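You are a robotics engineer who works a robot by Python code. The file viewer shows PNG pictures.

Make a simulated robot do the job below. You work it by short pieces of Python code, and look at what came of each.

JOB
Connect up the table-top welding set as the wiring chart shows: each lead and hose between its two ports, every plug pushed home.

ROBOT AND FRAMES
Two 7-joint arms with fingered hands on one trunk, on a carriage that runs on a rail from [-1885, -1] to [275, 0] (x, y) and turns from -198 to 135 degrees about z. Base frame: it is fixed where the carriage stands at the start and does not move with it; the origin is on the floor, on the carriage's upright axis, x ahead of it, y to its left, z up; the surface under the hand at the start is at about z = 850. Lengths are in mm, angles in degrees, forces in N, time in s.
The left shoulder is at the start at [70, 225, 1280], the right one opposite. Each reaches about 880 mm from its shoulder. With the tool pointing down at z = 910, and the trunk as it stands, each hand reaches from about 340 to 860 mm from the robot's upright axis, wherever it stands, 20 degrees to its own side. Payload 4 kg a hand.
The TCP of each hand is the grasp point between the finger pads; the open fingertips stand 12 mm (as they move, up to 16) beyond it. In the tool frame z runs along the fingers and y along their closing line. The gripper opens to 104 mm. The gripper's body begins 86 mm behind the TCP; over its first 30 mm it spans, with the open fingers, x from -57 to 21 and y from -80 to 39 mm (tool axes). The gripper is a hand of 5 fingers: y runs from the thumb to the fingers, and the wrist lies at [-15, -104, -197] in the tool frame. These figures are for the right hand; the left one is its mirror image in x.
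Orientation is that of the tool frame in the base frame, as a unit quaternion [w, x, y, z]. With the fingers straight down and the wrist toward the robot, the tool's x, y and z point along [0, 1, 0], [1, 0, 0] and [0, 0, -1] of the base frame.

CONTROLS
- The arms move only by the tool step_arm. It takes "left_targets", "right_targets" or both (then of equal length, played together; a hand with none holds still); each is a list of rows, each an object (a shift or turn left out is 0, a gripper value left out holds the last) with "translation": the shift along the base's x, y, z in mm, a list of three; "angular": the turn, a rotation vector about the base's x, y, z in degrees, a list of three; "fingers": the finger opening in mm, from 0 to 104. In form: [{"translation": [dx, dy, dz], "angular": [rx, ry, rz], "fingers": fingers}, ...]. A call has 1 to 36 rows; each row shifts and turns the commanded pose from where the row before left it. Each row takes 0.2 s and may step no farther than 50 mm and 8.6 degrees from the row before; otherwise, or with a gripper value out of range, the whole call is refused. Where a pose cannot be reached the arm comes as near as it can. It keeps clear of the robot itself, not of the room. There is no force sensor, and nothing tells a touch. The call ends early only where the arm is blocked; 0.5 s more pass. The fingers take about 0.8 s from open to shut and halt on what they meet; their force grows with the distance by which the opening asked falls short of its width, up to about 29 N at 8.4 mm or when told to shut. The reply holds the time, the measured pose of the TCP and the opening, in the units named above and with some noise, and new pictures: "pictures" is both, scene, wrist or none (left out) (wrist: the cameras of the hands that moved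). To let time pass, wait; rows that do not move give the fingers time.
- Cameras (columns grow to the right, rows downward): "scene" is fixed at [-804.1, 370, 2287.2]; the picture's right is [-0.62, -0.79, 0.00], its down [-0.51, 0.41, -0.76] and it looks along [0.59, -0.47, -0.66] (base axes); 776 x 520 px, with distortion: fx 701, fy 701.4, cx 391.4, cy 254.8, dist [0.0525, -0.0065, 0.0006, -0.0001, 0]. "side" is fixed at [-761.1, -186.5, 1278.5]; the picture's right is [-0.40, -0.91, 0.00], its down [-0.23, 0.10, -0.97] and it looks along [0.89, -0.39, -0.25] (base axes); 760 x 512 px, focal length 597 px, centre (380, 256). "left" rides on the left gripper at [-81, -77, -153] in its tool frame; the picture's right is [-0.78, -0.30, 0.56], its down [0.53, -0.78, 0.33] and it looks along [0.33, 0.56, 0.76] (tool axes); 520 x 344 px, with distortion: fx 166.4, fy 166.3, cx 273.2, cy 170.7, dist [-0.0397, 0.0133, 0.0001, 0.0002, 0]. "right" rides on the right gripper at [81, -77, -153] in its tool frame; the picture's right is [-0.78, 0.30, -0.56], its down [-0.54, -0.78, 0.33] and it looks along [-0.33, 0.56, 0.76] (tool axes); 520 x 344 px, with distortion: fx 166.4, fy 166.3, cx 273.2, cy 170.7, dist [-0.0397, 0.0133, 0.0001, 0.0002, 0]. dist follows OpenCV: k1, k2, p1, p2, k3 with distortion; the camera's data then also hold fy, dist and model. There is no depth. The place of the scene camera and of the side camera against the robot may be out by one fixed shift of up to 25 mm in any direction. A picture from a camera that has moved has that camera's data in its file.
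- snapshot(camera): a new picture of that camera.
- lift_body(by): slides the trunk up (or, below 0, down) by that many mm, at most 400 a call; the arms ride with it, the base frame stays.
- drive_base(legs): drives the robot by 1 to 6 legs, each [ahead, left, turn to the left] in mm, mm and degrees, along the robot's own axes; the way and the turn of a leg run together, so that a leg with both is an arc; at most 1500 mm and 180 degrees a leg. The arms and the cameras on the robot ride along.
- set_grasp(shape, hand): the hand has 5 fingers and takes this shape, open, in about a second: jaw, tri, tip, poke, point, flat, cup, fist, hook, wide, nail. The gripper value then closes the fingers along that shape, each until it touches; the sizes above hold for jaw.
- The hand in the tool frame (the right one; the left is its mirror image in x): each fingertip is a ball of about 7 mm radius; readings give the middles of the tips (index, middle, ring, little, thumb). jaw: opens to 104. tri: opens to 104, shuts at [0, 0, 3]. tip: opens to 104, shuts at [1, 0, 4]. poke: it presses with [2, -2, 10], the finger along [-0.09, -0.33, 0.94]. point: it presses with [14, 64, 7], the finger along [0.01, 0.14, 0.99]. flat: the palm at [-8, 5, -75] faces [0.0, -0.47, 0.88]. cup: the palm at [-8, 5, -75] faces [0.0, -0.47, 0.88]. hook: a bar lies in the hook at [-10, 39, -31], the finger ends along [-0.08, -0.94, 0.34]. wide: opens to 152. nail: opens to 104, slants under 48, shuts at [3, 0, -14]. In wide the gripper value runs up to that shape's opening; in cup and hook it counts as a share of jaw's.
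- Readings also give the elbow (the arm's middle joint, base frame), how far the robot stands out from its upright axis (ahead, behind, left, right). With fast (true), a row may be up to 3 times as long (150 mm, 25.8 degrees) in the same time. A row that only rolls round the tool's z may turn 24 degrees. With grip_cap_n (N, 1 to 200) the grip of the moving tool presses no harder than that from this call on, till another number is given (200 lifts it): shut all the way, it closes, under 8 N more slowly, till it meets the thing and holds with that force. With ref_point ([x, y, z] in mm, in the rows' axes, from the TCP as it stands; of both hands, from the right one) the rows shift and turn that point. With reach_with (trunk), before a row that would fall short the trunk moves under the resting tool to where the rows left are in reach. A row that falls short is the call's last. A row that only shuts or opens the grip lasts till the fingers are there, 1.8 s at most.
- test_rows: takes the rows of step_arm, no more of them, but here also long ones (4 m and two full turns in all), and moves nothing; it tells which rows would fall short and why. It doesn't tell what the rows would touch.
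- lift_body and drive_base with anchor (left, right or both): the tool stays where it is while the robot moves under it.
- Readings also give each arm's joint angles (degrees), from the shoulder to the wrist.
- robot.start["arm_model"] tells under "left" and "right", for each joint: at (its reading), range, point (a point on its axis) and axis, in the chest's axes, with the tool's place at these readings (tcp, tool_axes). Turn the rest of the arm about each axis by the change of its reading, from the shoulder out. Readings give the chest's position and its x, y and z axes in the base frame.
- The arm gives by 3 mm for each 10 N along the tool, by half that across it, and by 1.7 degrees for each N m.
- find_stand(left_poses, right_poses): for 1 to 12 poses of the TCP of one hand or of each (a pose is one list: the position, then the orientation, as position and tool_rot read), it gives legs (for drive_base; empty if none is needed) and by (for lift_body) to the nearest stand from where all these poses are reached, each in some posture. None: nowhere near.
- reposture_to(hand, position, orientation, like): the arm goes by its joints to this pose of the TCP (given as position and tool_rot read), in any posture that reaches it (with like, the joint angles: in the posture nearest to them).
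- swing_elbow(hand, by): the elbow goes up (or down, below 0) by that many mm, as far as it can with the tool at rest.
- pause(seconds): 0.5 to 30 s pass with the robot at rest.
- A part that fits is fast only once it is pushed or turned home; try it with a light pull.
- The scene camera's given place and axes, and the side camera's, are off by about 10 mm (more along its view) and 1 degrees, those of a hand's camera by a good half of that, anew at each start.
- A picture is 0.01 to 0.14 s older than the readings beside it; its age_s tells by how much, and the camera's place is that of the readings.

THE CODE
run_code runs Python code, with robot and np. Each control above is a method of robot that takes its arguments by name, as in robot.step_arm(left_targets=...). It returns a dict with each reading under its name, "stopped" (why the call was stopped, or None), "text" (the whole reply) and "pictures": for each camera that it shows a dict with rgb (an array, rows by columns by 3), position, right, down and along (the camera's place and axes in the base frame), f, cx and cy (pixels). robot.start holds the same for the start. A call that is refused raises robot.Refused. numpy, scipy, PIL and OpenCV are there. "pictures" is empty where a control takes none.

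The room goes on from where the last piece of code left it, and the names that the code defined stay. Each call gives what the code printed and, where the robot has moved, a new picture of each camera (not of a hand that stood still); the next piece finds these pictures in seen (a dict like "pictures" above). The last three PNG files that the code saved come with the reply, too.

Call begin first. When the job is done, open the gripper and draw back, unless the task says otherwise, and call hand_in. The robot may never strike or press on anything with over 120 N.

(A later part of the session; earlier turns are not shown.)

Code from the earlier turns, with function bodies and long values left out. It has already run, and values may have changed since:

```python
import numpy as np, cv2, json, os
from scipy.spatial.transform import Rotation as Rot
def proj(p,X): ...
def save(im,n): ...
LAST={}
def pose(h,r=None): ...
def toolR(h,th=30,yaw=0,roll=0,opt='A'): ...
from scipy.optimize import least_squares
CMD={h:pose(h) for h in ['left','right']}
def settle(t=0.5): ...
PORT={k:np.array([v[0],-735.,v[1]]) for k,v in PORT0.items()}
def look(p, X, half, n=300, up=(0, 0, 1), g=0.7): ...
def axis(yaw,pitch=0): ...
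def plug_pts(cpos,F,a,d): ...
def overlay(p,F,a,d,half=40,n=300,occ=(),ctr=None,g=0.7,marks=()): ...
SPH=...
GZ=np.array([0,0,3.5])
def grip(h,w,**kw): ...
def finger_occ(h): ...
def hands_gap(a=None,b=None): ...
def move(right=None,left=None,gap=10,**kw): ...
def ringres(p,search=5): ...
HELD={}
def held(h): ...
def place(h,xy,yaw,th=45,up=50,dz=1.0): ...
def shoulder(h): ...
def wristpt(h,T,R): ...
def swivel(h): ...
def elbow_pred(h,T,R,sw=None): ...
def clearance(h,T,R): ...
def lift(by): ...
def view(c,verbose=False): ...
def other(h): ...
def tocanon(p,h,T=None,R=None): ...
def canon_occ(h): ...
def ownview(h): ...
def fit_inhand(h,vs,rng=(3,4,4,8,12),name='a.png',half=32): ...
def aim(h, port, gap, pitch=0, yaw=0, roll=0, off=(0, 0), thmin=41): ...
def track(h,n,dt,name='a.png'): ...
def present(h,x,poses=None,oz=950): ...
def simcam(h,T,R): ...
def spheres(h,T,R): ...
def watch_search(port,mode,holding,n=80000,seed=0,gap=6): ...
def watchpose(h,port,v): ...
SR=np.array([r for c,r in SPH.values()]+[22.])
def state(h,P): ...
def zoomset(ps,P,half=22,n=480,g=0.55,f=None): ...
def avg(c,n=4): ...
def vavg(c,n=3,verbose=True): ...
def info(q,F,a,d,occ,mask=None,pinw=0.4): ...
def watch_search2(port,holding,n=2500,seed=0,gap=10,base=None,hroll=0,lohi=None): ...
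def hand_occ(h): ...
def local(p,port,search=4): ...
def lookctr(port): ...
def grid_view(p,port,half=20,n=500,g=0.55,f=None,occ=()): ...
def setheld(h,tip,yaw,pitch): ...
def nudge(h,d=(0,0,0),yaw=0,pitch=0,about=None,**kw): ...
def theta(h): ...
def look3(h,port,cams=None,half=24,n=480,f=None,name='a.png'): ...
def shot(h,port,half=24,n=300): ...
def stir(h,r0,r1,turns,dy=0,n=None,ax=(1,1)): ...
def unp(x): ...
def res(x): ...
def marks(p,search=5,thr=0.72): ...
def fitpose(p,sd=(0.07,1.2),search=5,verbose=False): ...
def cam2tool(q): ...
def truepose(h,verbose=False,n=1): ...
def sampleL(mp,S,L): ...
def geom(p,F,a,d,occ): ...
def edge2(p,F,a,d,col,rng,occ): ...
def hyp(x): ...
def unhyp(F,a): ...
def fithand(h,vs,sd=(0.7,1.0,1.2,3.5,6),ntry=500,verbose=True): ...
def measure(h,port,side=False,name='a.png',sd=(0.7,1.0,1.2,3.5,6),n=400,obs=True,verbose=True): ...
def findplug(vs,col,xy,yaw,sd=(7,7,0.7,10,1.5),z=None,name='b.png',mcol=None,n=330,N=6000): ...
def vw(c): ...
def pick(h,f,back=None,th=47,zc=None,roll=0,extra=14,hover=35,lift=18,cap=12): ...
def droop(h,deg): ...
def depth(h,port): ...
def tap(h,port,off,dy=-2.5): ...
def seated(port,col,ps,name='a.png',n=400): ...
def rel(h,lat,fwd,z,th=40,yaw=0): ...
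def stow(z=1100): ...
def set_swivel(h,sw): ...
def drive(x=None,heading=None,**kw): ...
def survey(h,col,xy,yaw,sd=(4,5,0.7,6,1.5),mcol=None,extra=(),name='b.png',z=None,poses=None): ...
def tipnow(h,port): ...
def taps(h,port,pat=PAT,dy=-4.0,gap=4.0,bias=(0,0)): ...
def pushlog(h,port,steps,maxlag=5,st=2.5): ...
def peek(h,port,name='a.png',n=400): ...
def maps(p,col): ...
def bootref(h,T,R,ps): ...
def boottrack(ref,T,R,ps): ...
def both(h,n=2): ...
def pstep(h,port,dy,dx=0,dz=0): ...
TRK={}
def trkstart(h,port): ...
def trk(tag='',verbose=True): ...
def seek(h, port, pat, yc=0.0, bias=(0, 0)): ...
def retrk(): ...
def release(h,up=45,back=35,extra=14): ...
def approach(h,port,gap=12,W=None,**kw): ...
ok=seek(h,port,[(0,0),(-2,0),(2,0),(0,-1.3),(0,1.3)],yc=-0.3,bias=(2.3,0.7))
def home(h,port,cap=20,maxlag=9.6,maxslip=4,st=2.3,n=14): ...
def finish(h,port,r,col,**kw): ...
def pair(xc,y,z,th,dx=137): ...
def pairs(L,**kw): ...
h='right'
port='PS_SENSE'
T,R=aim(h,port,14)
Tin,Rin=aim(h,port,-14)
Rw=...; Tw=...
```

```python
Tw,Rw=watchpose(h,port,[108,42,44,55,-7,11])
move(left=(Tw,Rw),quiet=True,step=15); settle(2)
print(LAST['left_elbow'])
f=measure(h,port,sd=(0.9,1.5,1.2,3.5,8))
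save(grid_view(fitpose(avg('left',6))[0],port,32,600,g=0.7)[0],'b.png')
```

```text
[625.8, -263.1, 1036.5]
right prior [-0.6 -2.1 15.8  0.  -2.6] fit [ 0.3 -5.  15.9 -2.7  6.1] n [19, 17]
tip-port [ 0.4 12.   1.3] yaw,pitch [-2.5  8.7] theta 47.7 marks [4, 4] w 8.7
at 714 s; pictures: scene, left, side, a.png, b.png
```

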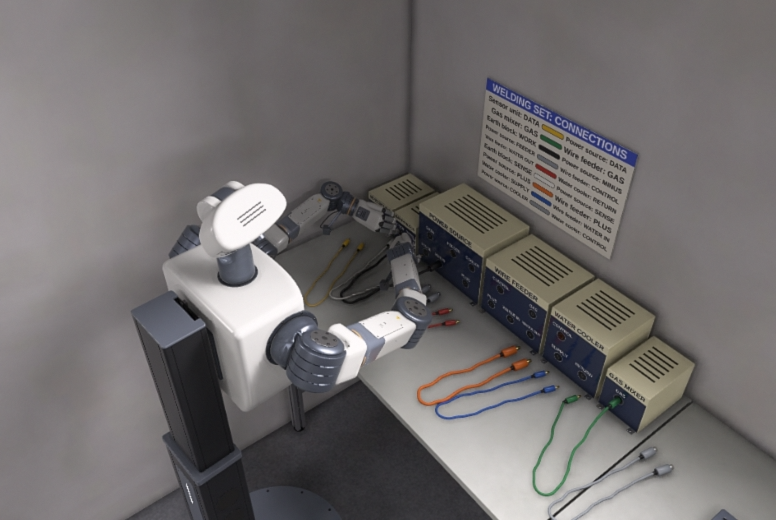

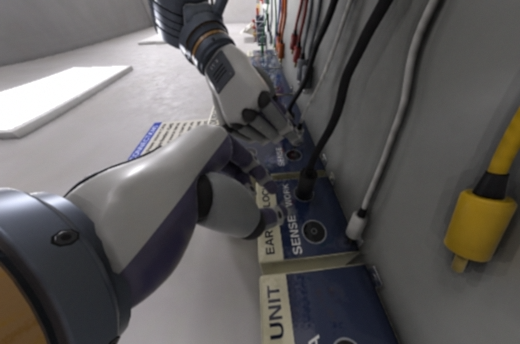

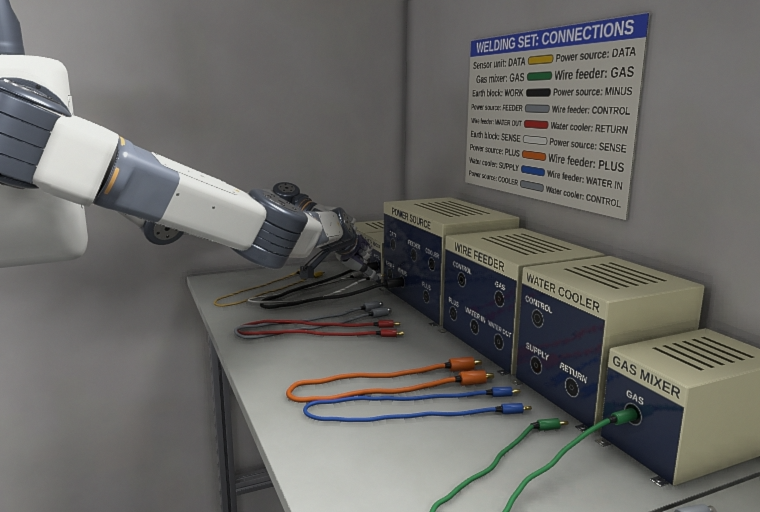

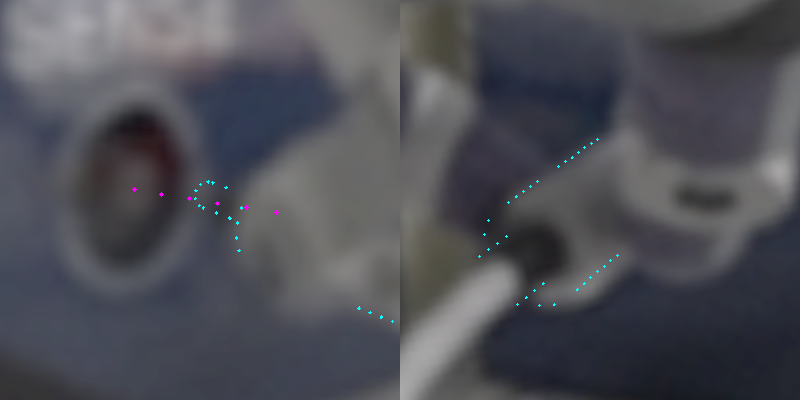

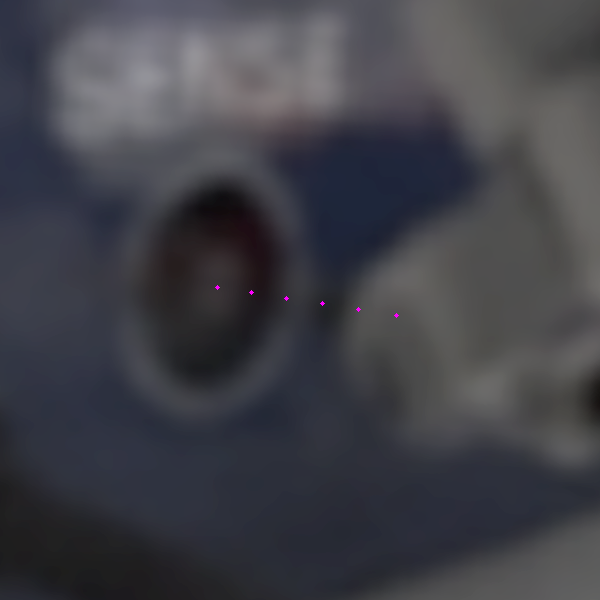

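```python
move(left=(CMD['left'][0]+[15,15,5],toolR('left',52,3)),quiet=True,step=15)
f=place('right',(462,-690),0,th=44,up=42,dz=1.8)
print(f)
fR=findplug([vw('right'),vw('left')],'white',f['F'][:2],f['yp'][0],sd=(5,5,0.8,8,2))
```

```text
{'F': array([ 462.4, -705.6,  857.5]), 'a': array([-0. , -1. ,  0.1]), 'd': [6.5, 27.3, 1.8, 13, 3.4, 10], 'yp': array([-2.4,  4.9]), 'col': 'white'}
white F [ 466.4 -717.5  858.7] yp [10.4 -0.4] n [41, 47] score 40
at 722 s; pictures: scene, right, left, side, b.png
```

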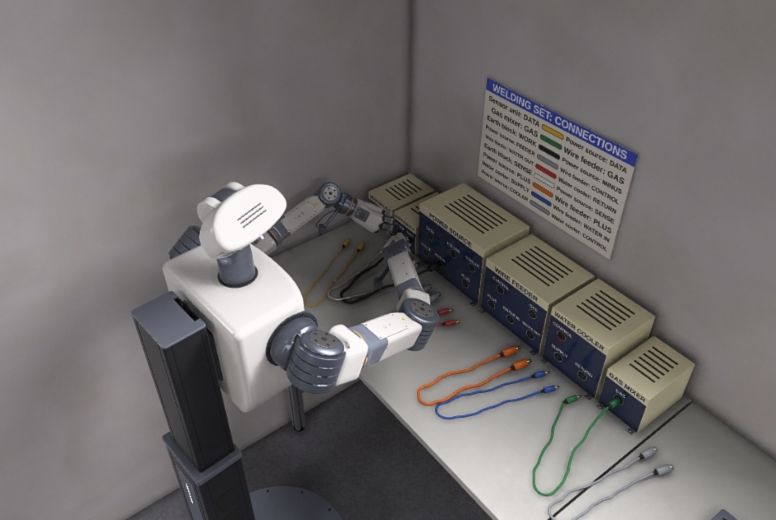

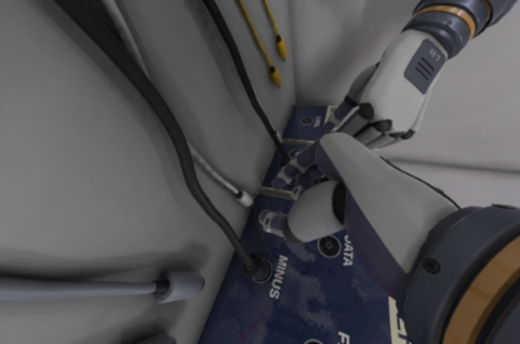

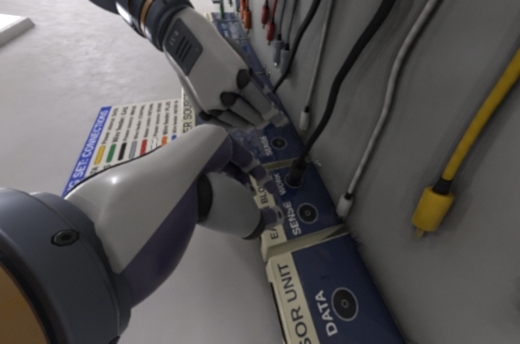

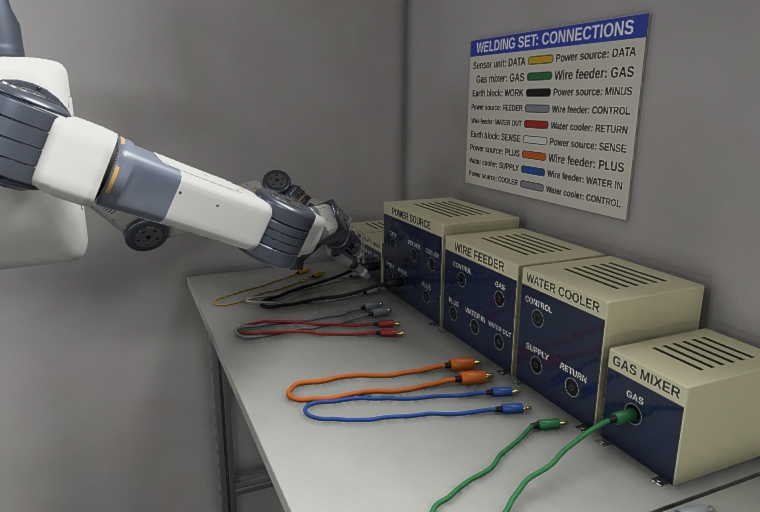

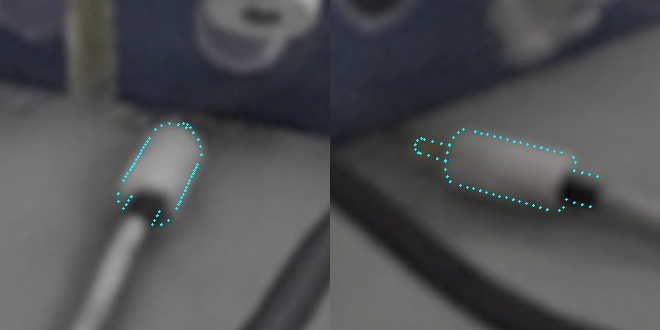

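```python
def seek2(h,port,pat,yc=0.8,bias=(0,0),lim=1.6):
    known=False
    for off in pat:
        r=trk(verbose=False); want=np.array([off[0]+bias[0],0,off[1]+bias[1]])
        if r['y']<yc+3.2: nudge(h,(0,max(r['lag'][1],0)+yc+5-r['y'],0),margin=-14); r=trk(verbose=False)
        e=want-r['tip']; e[1]=min(yc+2.6-r['y'],-1.2); nudge(h,e,margin=-14); r=trk(verbose=False)
        for k in range(2):
            e=want-r['tip']; e[1]=0
            if abs(e[0])<0.75 and abs(e[2])<0.5: break
            nudge(h,e*0.9,margin=-14); r=trk(verbose=False)
        c0=r['lag'][1]+r['slip'][1]; st=max(r['y']-(yc-1.0),1.2); log=[]
        for k in range(8):
            nudge(h,(0,-st,0),margin=-14); r=trk(verbose=False); c=r['lag'][1]+r['slip'][1]-c0; log.append('%.1f/%.1f'%(r['y'],c)); st=1.2
            if r['y']<(yc-3.2 if known else -3.2): print(off,'IN at',np.round(r['tip'],1),log,'slip',np.round(r['slip'],1),r['c']); return True
            if c>lim+(0.9 if r['y']<(yc-1.3 if known else -1.5) else 0): break
        print(off,'blocked at',np.round(r['tip'],1),log,'slip',np.round(r['slip'],1),r['c'],'w',LAST[h+'_width'])
        if r['y']>-1.5: yc=r['y']+0.2 if not known else 0.5*(yc+r['y']+0.2); known=True
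        if r['slip'][2]<-2.2 or r['slip'][1]>3: print('slipping'); break
    nudge(h,(0,max(r['lag'][1],0)+yc+5-r['y'],0),margin=-14); return False
pick('right',fR,back=16,cap=12,lift=15,th=46)
h='right'; port='PS_SENSE'
approach(h,port,9,W=[108,42,44,55,-7,11])
f=measure(h,port,sd=(0.7,1.2,1.2,2.5,5))
save(grid_view(fitpose(avg('left',6))[0],port,32,600,g=0.7)[0],'b.png')
```

```text
right pick err [ 0.6 -0.5  0.6] w 6.0 [-0.3, 13.9, 5.2] [0.1, -9.8, 2.4]
right prior [ 2.  -2.5 15.4  0.  -1.2] fit [ 3.  -4.2 15.1  2.3  0.8] n [26, 23]
tip-port [ 3.6  7.4 -1. ] yaw,pitch [2.6 1.9] theta 46.2 marks [4, 4] w 8.5
at 731 s; pictures: scene, right, left, side, a.png, b.png
```

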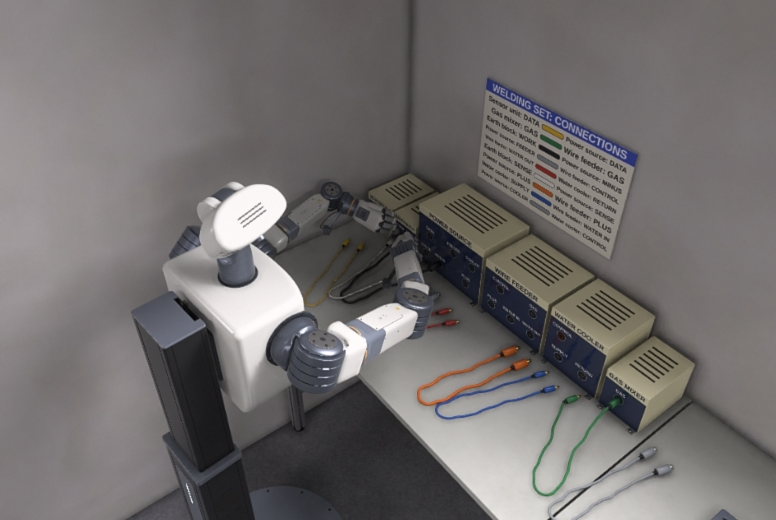

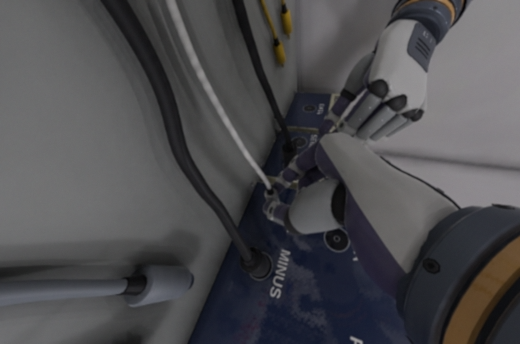

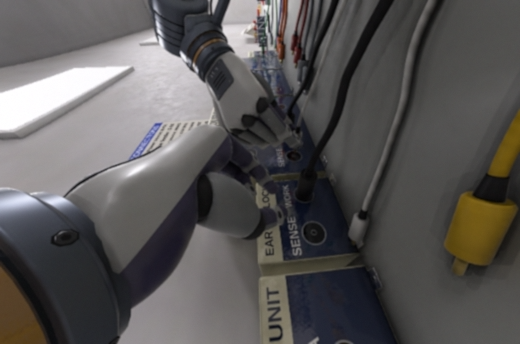

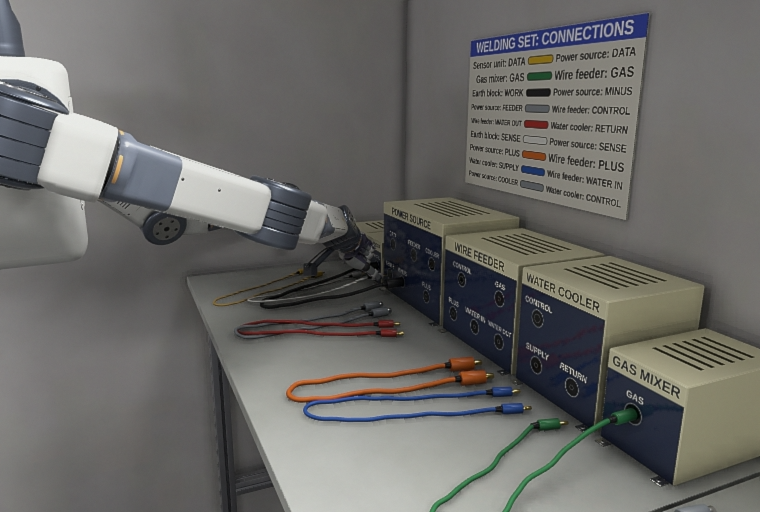

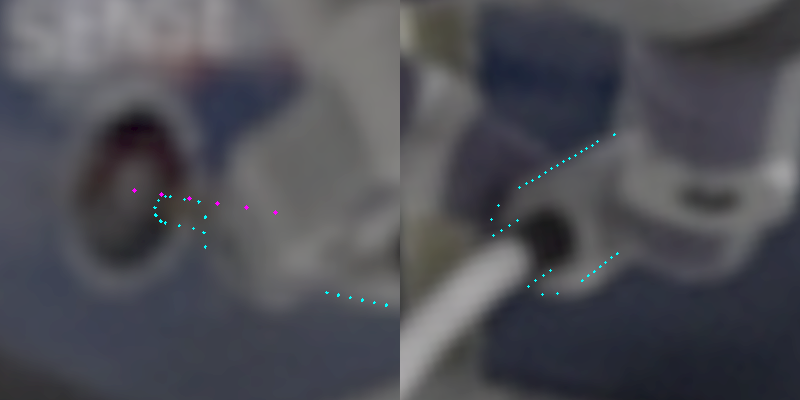

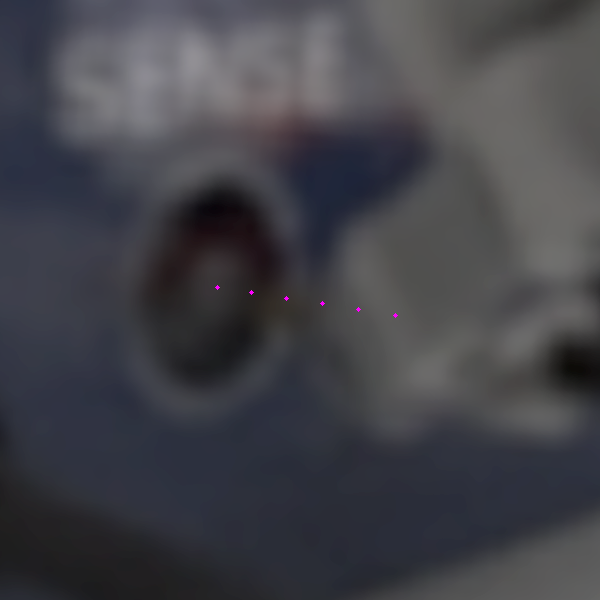

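```python
nudge(h,(-2.6,-1.5,1.0),margin=-10)
trkstart(h,port)
ok=seek2(h,port,[(0,0),(-1.8,0),(1.8,0)],bias=(1.0,0)); print(ok)
save(grid_view(TRK['ps'][1],port,32,600,g=0.7)[0],'b.png')
```

```text
track from [0.5 5.6 0.1] [298, 181]
(0, 0) blocked at [ 1.7 -0.8  0.9] ['0.7/0.8', '0.6/1.9'] slip [ 0.4  1.4 -0.4] [0.45, 0.13] w 7.3
(-1.8, 0) blocked at [ 0.3 -1.1  1.1] ['0.8/1.0', '0.6/2.1'] slip [ 1.3  1.8 -0. ] [0.78, 0.15] w 8.7
(1.8, 0) IN at [ 3.6 -4.4  0.4] ['0.0/0.2', '-0.8/0.6', '-1.3/1.3', '-2.2/1.5', '-2.4/2.6'] slip [ 0.2  2.  -1.9] [0.41, 0.47]
True
at 748 s; pictures: scene, right, side, b.png
```

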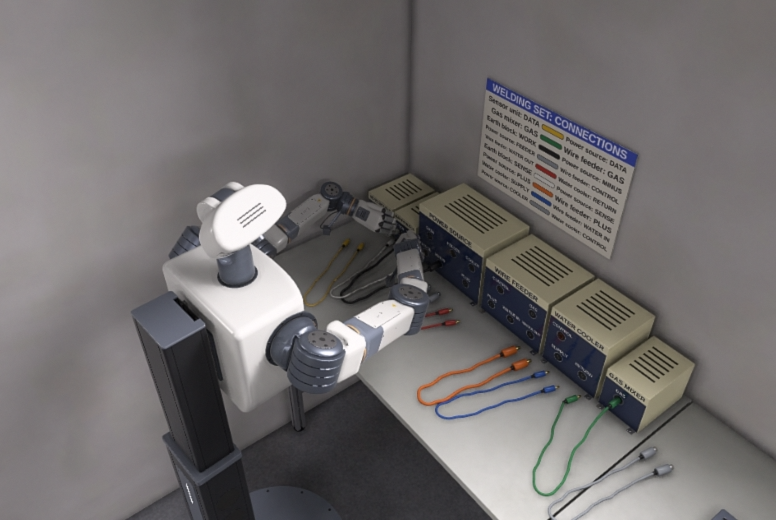

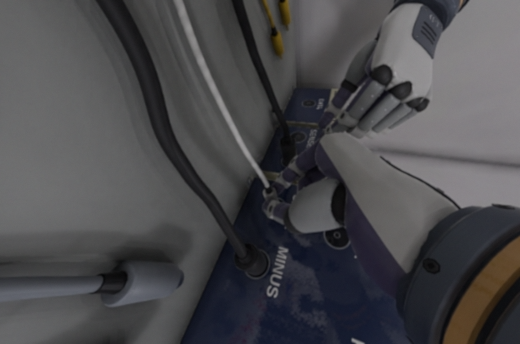

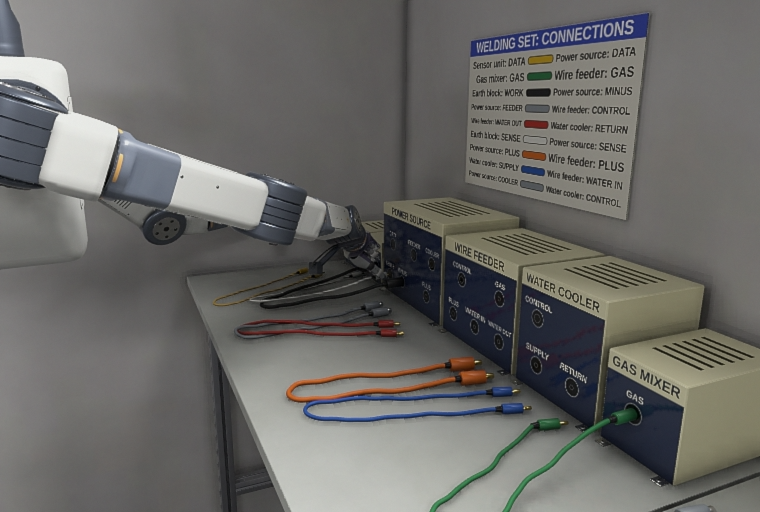

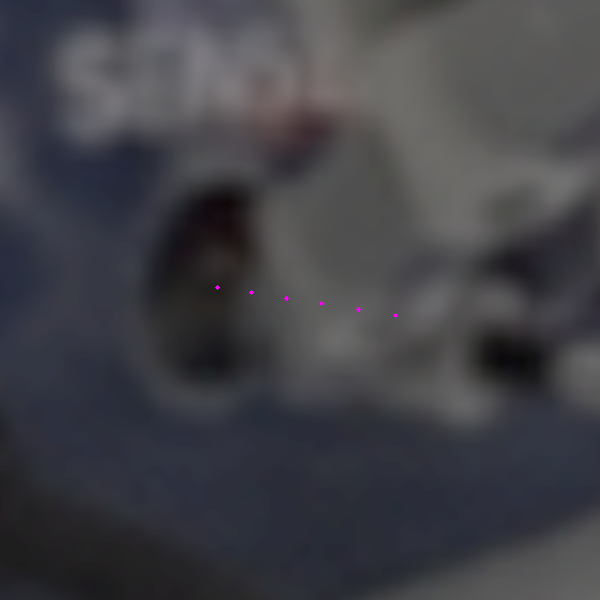

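```python
import copy
g_save=copy.deepcopy(HELD[h])
f=measure(h,port,sd=(0.9,2,1.5,3,8),n=500)
g_fit=copy.deepcopy(HELD[h]); HELD[h]=g_save
r=trk()
print(LAST['right_fingertips'])
```

```text
right prior [ 2.  -4.2 15.1  2.3  0.8] fit [ 3.1 -5.3 13.5  2.4  2.9] n [22, 15]
tip-port [ 3.7 -2.8  0.2] yaw,pitch [2.8 3.9] theta 46.2 marks [4, 3] w 7.4
 hand [ 3.6 -4.4  0.4] plug y -2.4 lag [1.1 1.1 0.8] slip [ 0.2  2.  -1.9] [0.41, 0.47] w 7.4
[[0.2, 12.8, 3.1], [-7.9, -1.7, -59.4], [-25.3, -2.5, -64.4], [-37.3, -4.6, -70.6], [0.2, -9.7, 2.8]]
at 748 s; pictures: a.png
```

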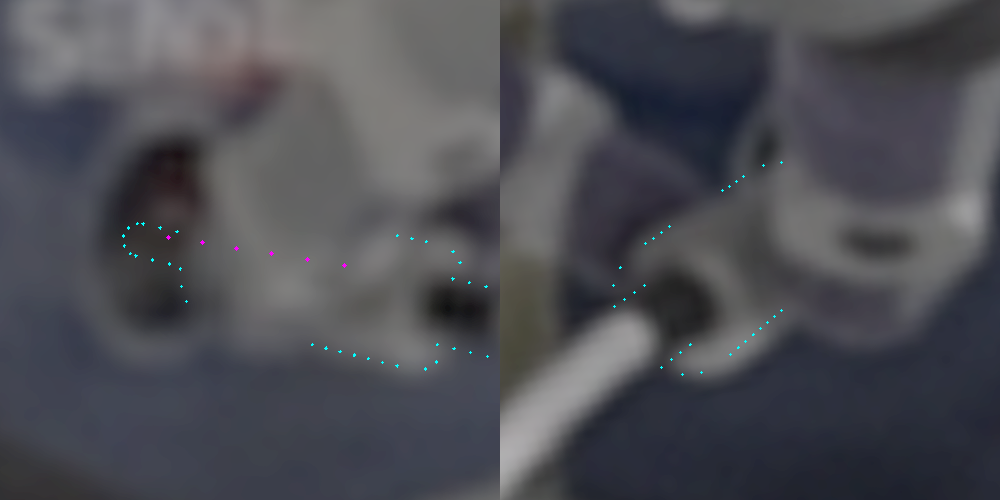

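```python
nudge(h,(0,0,1.3),margin=-14); r=trk('up')
for i in range(5):
    nudge(h,(0,-1.2,0),margin=-14); r=trk(str(i))
    if r['slip'][1]>3.2 or r['slip'][2]<-3.2 or r['lag'][1]>3: break
save(np.hstack([grid_view(TRK['ps'][1],port,32,500,g=0.7)[0],look(ownview(h),(0,-8,-2),28,500,g=0.55)[0]]),'b.png')
```

```text
up hand [ 3.5 -4.3  1.7] plug y -2.6 lag [0.9 1.2 0.8] slip [ 0.1  1.8 -1.1] [0.32, 0.26] w 7.2
0 hand [ 3.9 -4.6  2. ] plug y -2.6 lag [1.4 2.  1.1] slip [ 0.7  2.  -0.5] [0.49, 0.16] w 7.8
1 hand [ 4.2 -4.8  2.4] plug y -2.3 lag [1.6 3.  1.4] slip [ 0.7  2.5 -0.5] [0.63, 0.31] w 7.9
at 751 s; pictures: scene, side, b.png
```

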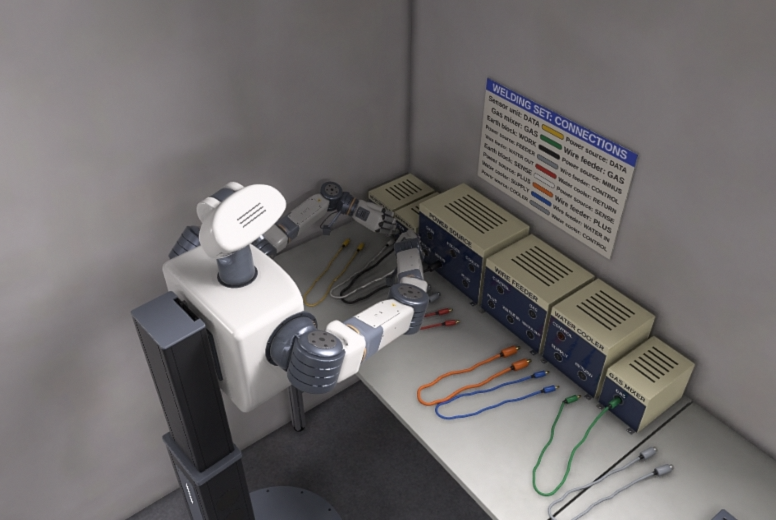

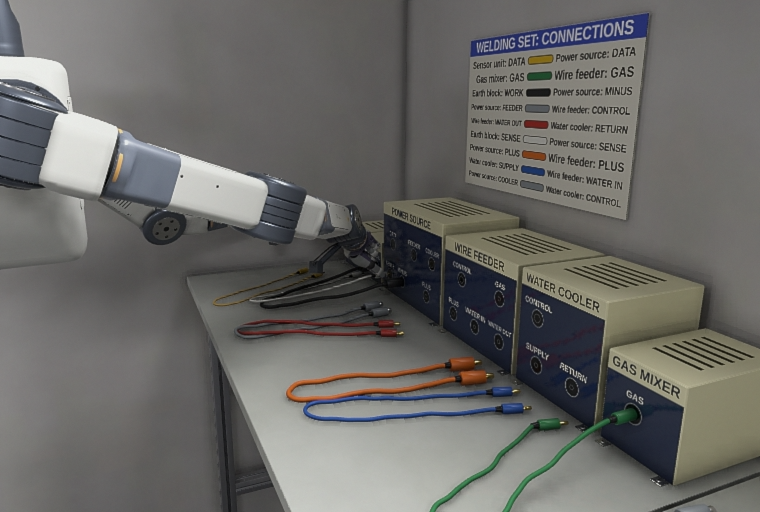

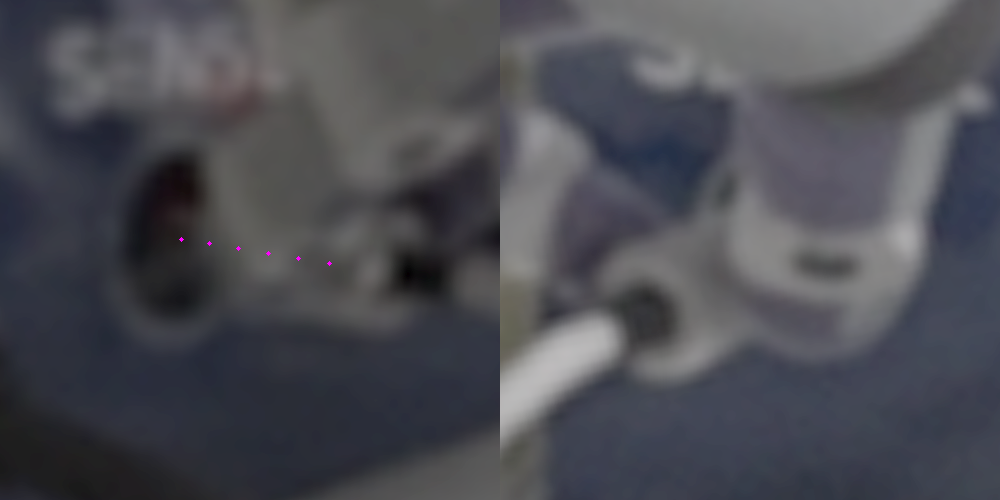

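```python
retrk()
for d in [(-1.2,0,-0.3),(-1.0,0,0),(0,-1.0,0)]:
    nudge(h,d,margin=-14); r=trk(str(d))
    if r['slip'][1]>1.6 or r['slip'][2]<-2: break
save(np.hstack([grid_view(TRK['ps'][1],port,32,500,g=0.7)[0],look(ownview(h),(0,-8,-2),28,500,g=0.55)[0]]),'b.png')
```

```text
(-1.2, 0, -0.3) hand [ 2.7 -6.8  1.6] plug y -4.4 lag [1.4 1.1 0.9] slip [-2.  -0.2  0.6] [0.87, 0.29] w 8.2
(-1.0, 0, 0) hand [ 1.5 -6.9  1.8] plug y -4.4 lag [1.1 0.9 1.2] slip [-2.9 -0.   0.4] [1.23, 0.38] w 7.9
(0, -1.0, 0) hand [ 1.2 -7.2  1.6] plug y -4.7 lag [0.8 1.6 0.9] slip [-2.8 -0.1 -0.7] [1.32, 0.19] w 7.6
at 754 s; pictures: scene, right, side, b.png
```

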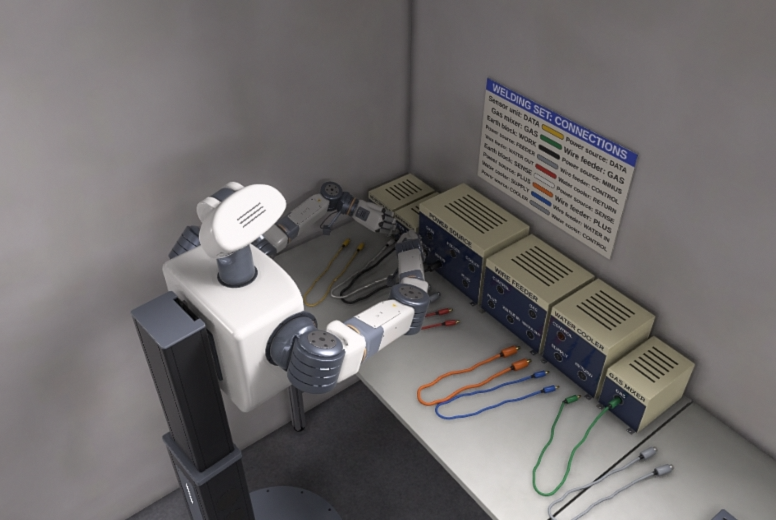

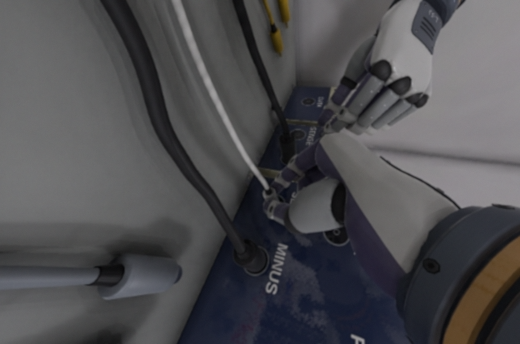

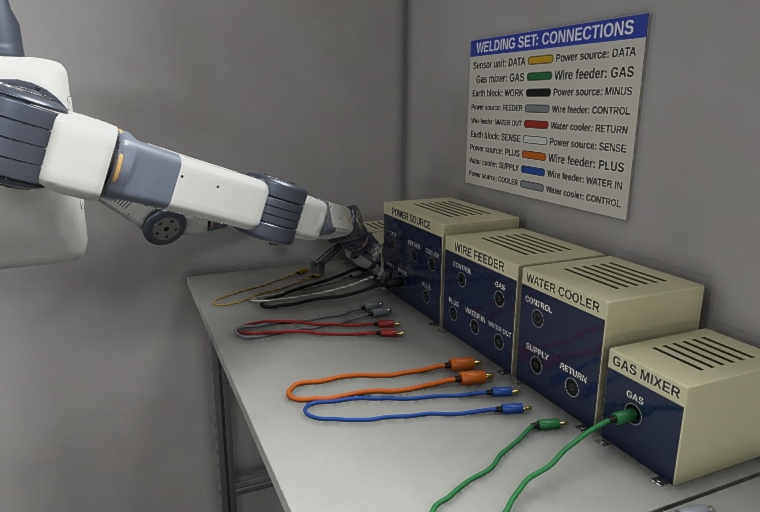

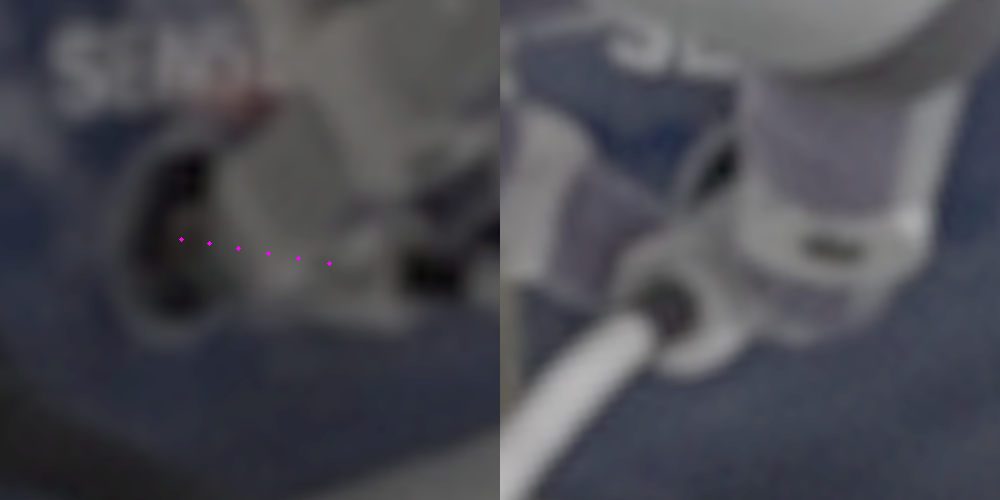

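```python
def inhole(h,port,y0,name='a.png',n=450,ps=None):
    g=HELD[h]; d=g['d']; col=g['col']; P=PORT[port]
    T,R,q=truepose(h,n=3); ps=[fitpose(avg(other(h),3))[0],q]; q['nomask']=True
    M=R@toolR(h,45).T; occ=[(T+M@c,r) for c,r in canon_occ(h)]+[(c,r) for c,r,n_ in zip(spheres(h,T,R)[:-1],SR[:-1],SPH) if n_ in('lilk','ringk','midk','idxk','prox')]
    x0=np.array([d[3]+y0,0,0.]); sd=np.array([1.5,6,6.])
    def H(x): a=axis(x[1],x[2]); return P-a*x[0],a
    F0,a0=H(x0); rs=np.random.RandomState(0); Xs=x0+rs.randn(2000,3)*sd; S=-0.125*(((Xs-x0)/sd)**2).sum(1); A=np.array([H(x) for x in Xs]); Mm=Rot.from_rotvec(np.cross(a0,A[:,1])).as_matrix()
    for p in ps:
        P_,L,uv,nr,ok=geom(p,F0,a0,d,occ); ok&=(L<=2)|(L==5)
        if not ok.any(): continue
        U=np.nan_to_num(proj(p,A[:,0][None]+np.einsum('kij,nj->nki',Mm,P_[ok]-F0))); nn=nr[ok][:,None]*0.8; mp=maps(p,col)
        S+=np.clip(sampleL(mp,U-nn,L[ok])-sampleL(mp,U+nn,L[ok]),-0.5,0.7).sum(0)
    x=Xs[S.argmax()].copy()
    for rng in(1.5,1.2):
        F,a=H(x); E=[edge2(p,F,a,d,col,rng,occ) for p in ps]
        x=least_squares(lambda z:np.concatenate([np.nan_to_num(((proj(p,plug_pts(p['position'],*H(z),d)[0])-t)*n_).sum(1))*w/0.6 for p,(t,n_,w) in zip(ps,E)]+[(z-x0)/sd]),x,loss='soft_l1',max_nfev=10).x
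    F,a=H(x); ft=np.array(LAST[h+'_fingertips']); pc=T+R@(ft[0]+ft[4])/2-P; s_=(F-P-pc)@a
    print('gap %.1f yaw %.1f pitch %.1f'%tuple(x),'pinch rel port',np.round(pc,1),'pinch back %.1f'%s_,'pinch-axis',np.round(pc-(F-P-a*s_),1))
    if name: save(np.hstack([overlay(p,F,a,d,30,n,occ=occ) for p in ps]),name)
    return x,pc
x,pc=inhole(h,port,-4.7)
```

```text
gap 8.2 yaw 3.6 pitch 1.6 pinch rel port [-1.  21.5  1.4] pinch back 13.3 pinch-axis [0.3 0.1 2. ]
at 754 s; pictures: a.png
```

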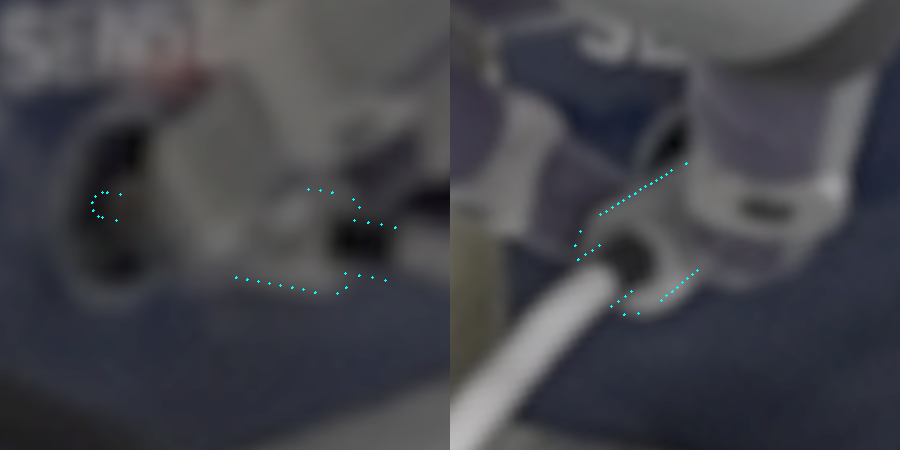

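```python
retrk()
nudge(h,(1.0,0,0.2),margin=-14); r=trk('x')
for i in range(6):
    nudge(h,(0,-1.5,0),margin=-14); r=trk(str(i))
    if r['slip'][1]>1.8 or r['slip'][2]<-2 or r['lag'][1]>6: break
x,pc=inhole(h,port,r['y'])
```

```text
x hand [ 1.9 -7.4  1.7] plug y -5.0 lag [0.5 1.5 0.9] slip [ 0.5 -0.1 -0.6] [0.28, 0.24] w 7.4
0 hand [ 2.2 -8.1  2.4] plug y -5.5 lag [0.9 2.3 1.6] slip [ 0.9  0.2 -0.5] [0.33, 0.24] w 7.5
1 hand [ 3.3 -9.1  2.5] plug y -5.8 lag [1.9 2.8 1.7] slip [ 1.5  0.8 -0.8] [0.67, 0.37] w 7.5
2 hand [  3.3 -10.1   2.8] plug y -6.5 lag [1.9 3.3 1.9] slip [ 1.8  1.2 -1. ] [0.78, 0.45] w 7.5
3 hand [  3.5 -10.6   2.9] plug y -6.4 lag [2.1 4.3 2.1] slip [ 1.8  1.8 -1.1] [0.91, 0.45] w 7.5
4 hand [  3.4 -11.2   2.8] plug y -7.4 lag [2.  5.1 2. ] slip [ 2.2  1.5 -1.8] [0.83, 0.46] w 7.4
5 hand [  4.4 -12.5   2.8] plug y -8.1 lag [3.  5.4 2. ] slip [ 2.4  2.  -1.2] [1.05, 0.45] w 9.2
gap 5.6 yaw -2.8 pitch 1.1 pinch rel port [ 2.  17.1  1.5] pinch back 11.6 pinch-axis [ 1.1 -0.   1.9]
at 761 s; pictures: scene, right, side, a.png
```

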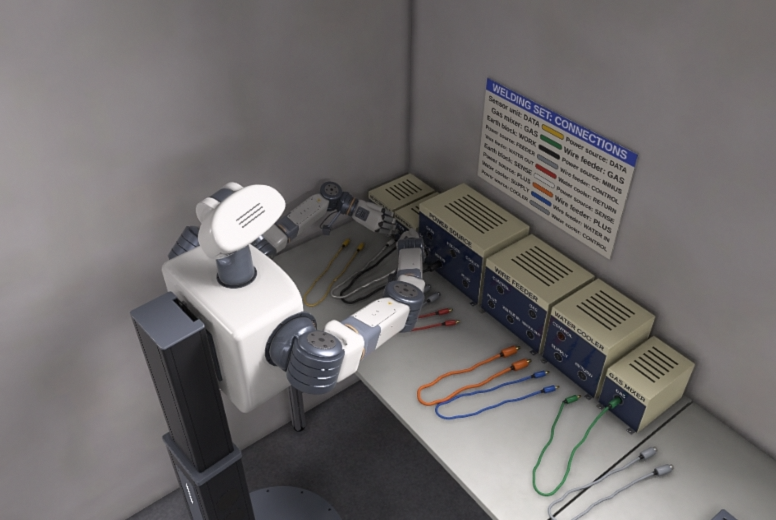

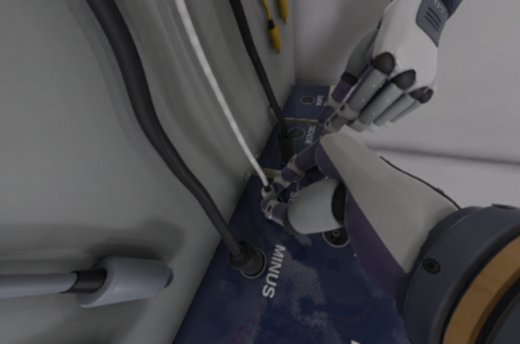

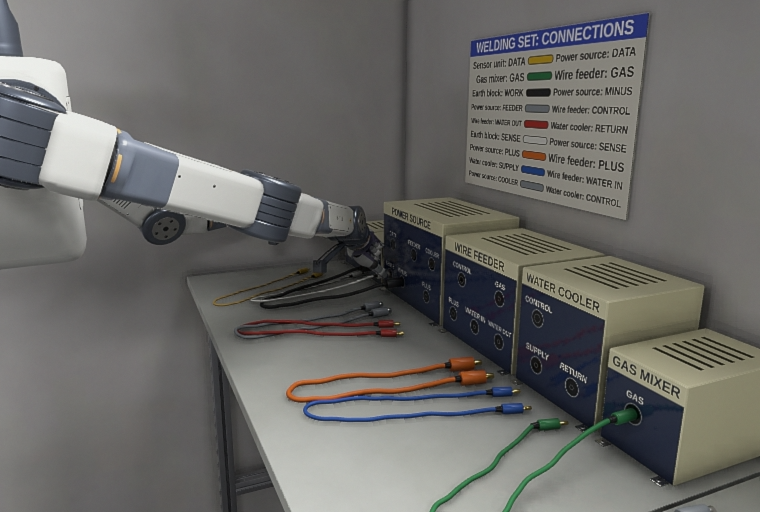

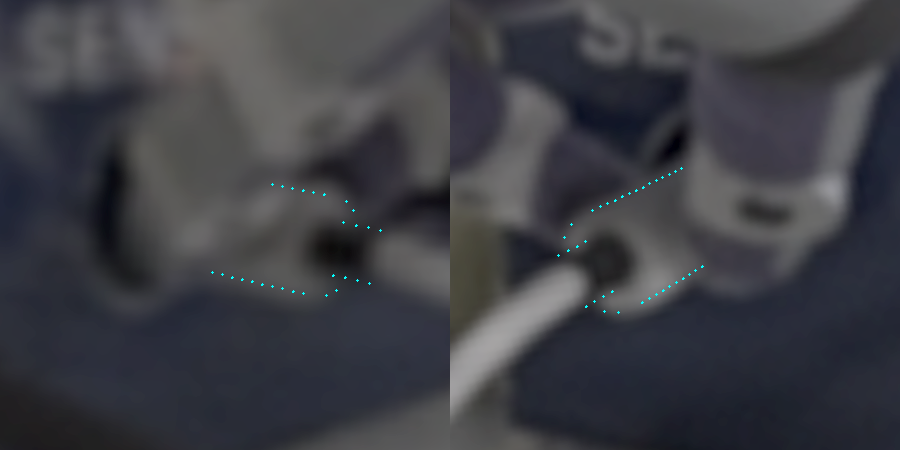

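```python
def regrip(h,port,gap,back,cap=20,dz=-0.4,yp=(0,0)):
    g=HELD[h]; d=g['d']; grip(h,2*d[0]+8,grip_cap_n=cap); settle()
    R=CMD[h][1]; a=axis(*yp); want=PORT[port]-a*(gap+back)+[0,0,dz]
    for k in range(3):
        T,Rm,q=truepose(h,n=2); ft=np.array(LAST[h+'_fingertips']); pc=T+Rm@GZ if GZ[2]>0 else T+Rm@np.array([0,0,3.]); e=want-pc
        if abs(e[0])<0.8 and abs(e[2])<0.5 and abs(e[1])<1.2: break
        move(**{h:(CMD[h][0]+e*(1 if k==0 else 0.85),R)},quiet=True,test=False,margin=-14,step=6); settle()
    grip(h,0,grip_cap_n=cap); settle(); T,Rm,q=truepose(h,n=2)
    g['F']=Rm.T@(PORT[port]-a*gap-T); g['a']=Rm.T@a
    print('regrip err',np.round(e,1),'w',LAST[h+'_width'],LAST[h+'_fingertips'][0],LAST[h+'_fingertips'][4])
def home2(h,port,maxlag=9.6,maxslip=4,st=2.0,n=14,lat=None):
    r=trk(verbose=False); lat=r['tip'].copy() if lat is None else np.array([lat[0],0,lat[1]]); IM=[]
    for i in range(n):
        e=np.clip((lat-r['tip'])*0.7,-1.2,1.2); e[1]=-st
        nudge(h,e,margin=-14); r=trk(str(i)); IM.append(grid_view(TRK['ps'][1],port,35,250)[0])
        if r['lag'][1]>maxlag or r['slip'][1]>maxslip: break
    save(np.hstack(IM[-4:]),'b.png'); print('theta',round(theta(h),1),clearance(h,*pose(h))[:2]); return r
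print(GZ)
nudge(h,(0,4.6,0),margin=-14)
regrip(h,port,5.6,18.5)
x,pc=inhole(h,port,-7.5)
```

```text
[0.  0.  3.5]
regrip err [-0.2  0.2 -0.2] w 11.4 [0.8, 10.5, 4.0] [0.1, -11.9, 1.9]
gap 4.1 yaw -0.5 pitch 1.2 pinch rel port [-0.  24.7  0. ] pinch back 20.6 pinch-axis [-0.3  0.   0.6]
at 767 s; pictures: scene, right, side, a.png
```

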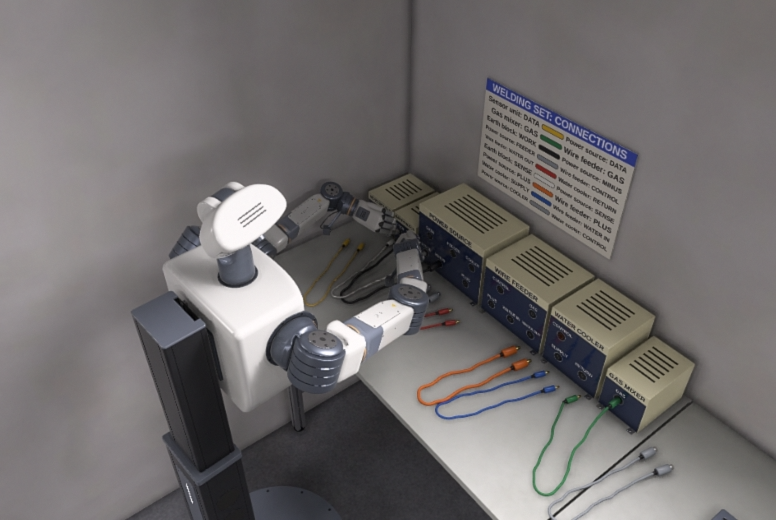

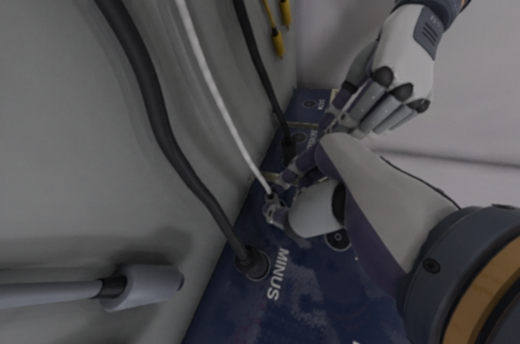

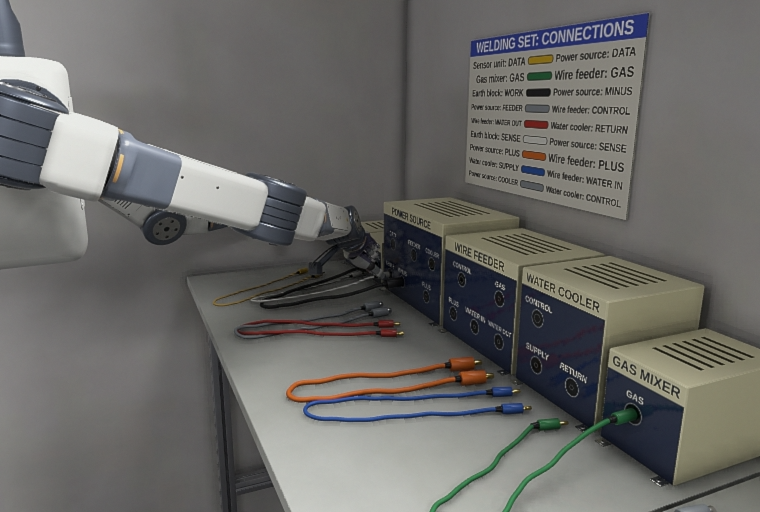

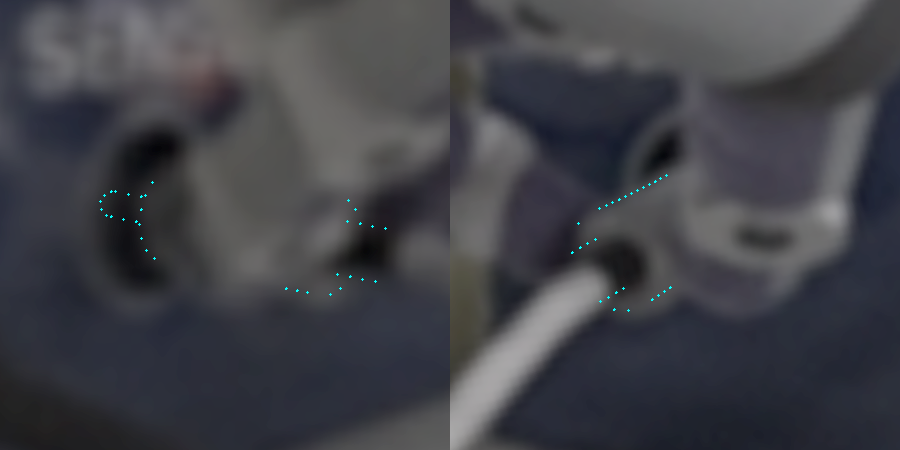

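```python
trkstart(h,port)
r=home2(h,port)
```

```text
track from [ 0.  -7.4 -0. ] [256, 135]
0 hand [ 0.4 -8.8  0.7] plug y -7.8 lag [0.3 0.6 0.7] slip [ 0.2  1.  -0.8] [0.23, 0.26] w 10.7
1 hand [ 0.6 -9.   0.5] plug y -8.1 lag [0.7 2.5 1.2] slip [ 0.8  0.9 -0.8] [0.29, 0.26] w 9.6
2 hand [ 0.8 -9.4  0.7] plug y -8.1 lag [1.4 4.  1.6] slip [ 1.2  1.3 -1.2] [0.49, 0.38] w 9.7
3 hand [  1.2 -10.1   0.6] plug y -8.2 lag [2.4 5.3 2.1] slip [ 1.5  1.9 -1.4] [0.44, 0.38] w 9.7
4 hand [  0.8 -13.    0.3] plug y -12.0 lag [2.9 4.4 2.1] slip [ 0.7  1.  -0.6] [0.35, 0.39] w 11.2
5 hand [  1.2 -14.2   0.2] plug y -12.5 lag [3.7 5.2 2.3] slip [ 0.6  1.7 -0.8] [0.33, 0.5] w 11.2
6 hand [  1.3 -14.4   0.6] plug y -12.0 lag [4.6 7.  3. ] slip [ 0.5  2.4 -1. ] [0.46, 0.48] w 11.2
7 hand [  1.1 -15.3   1.1] plug y -11.5 lag [5.3 8.1 3.9] slip [ 0.6  3.8 -1.3] [0.49, 0.48] w 11.8
8 hand [  1.4 -16.9   1.2] plug y -11.7 lag [6.3 8.5 4.7] slip [ 0.6  5.2 -1.9] [0.55, 0.56] w 12.0
theta 45.9 [(np.float64(11.7), 'lilk', 'box'), (np.float64(16.1), 'ringk', 'box')]
at 776 s; pictures: scene, right, left, side, b.png
```

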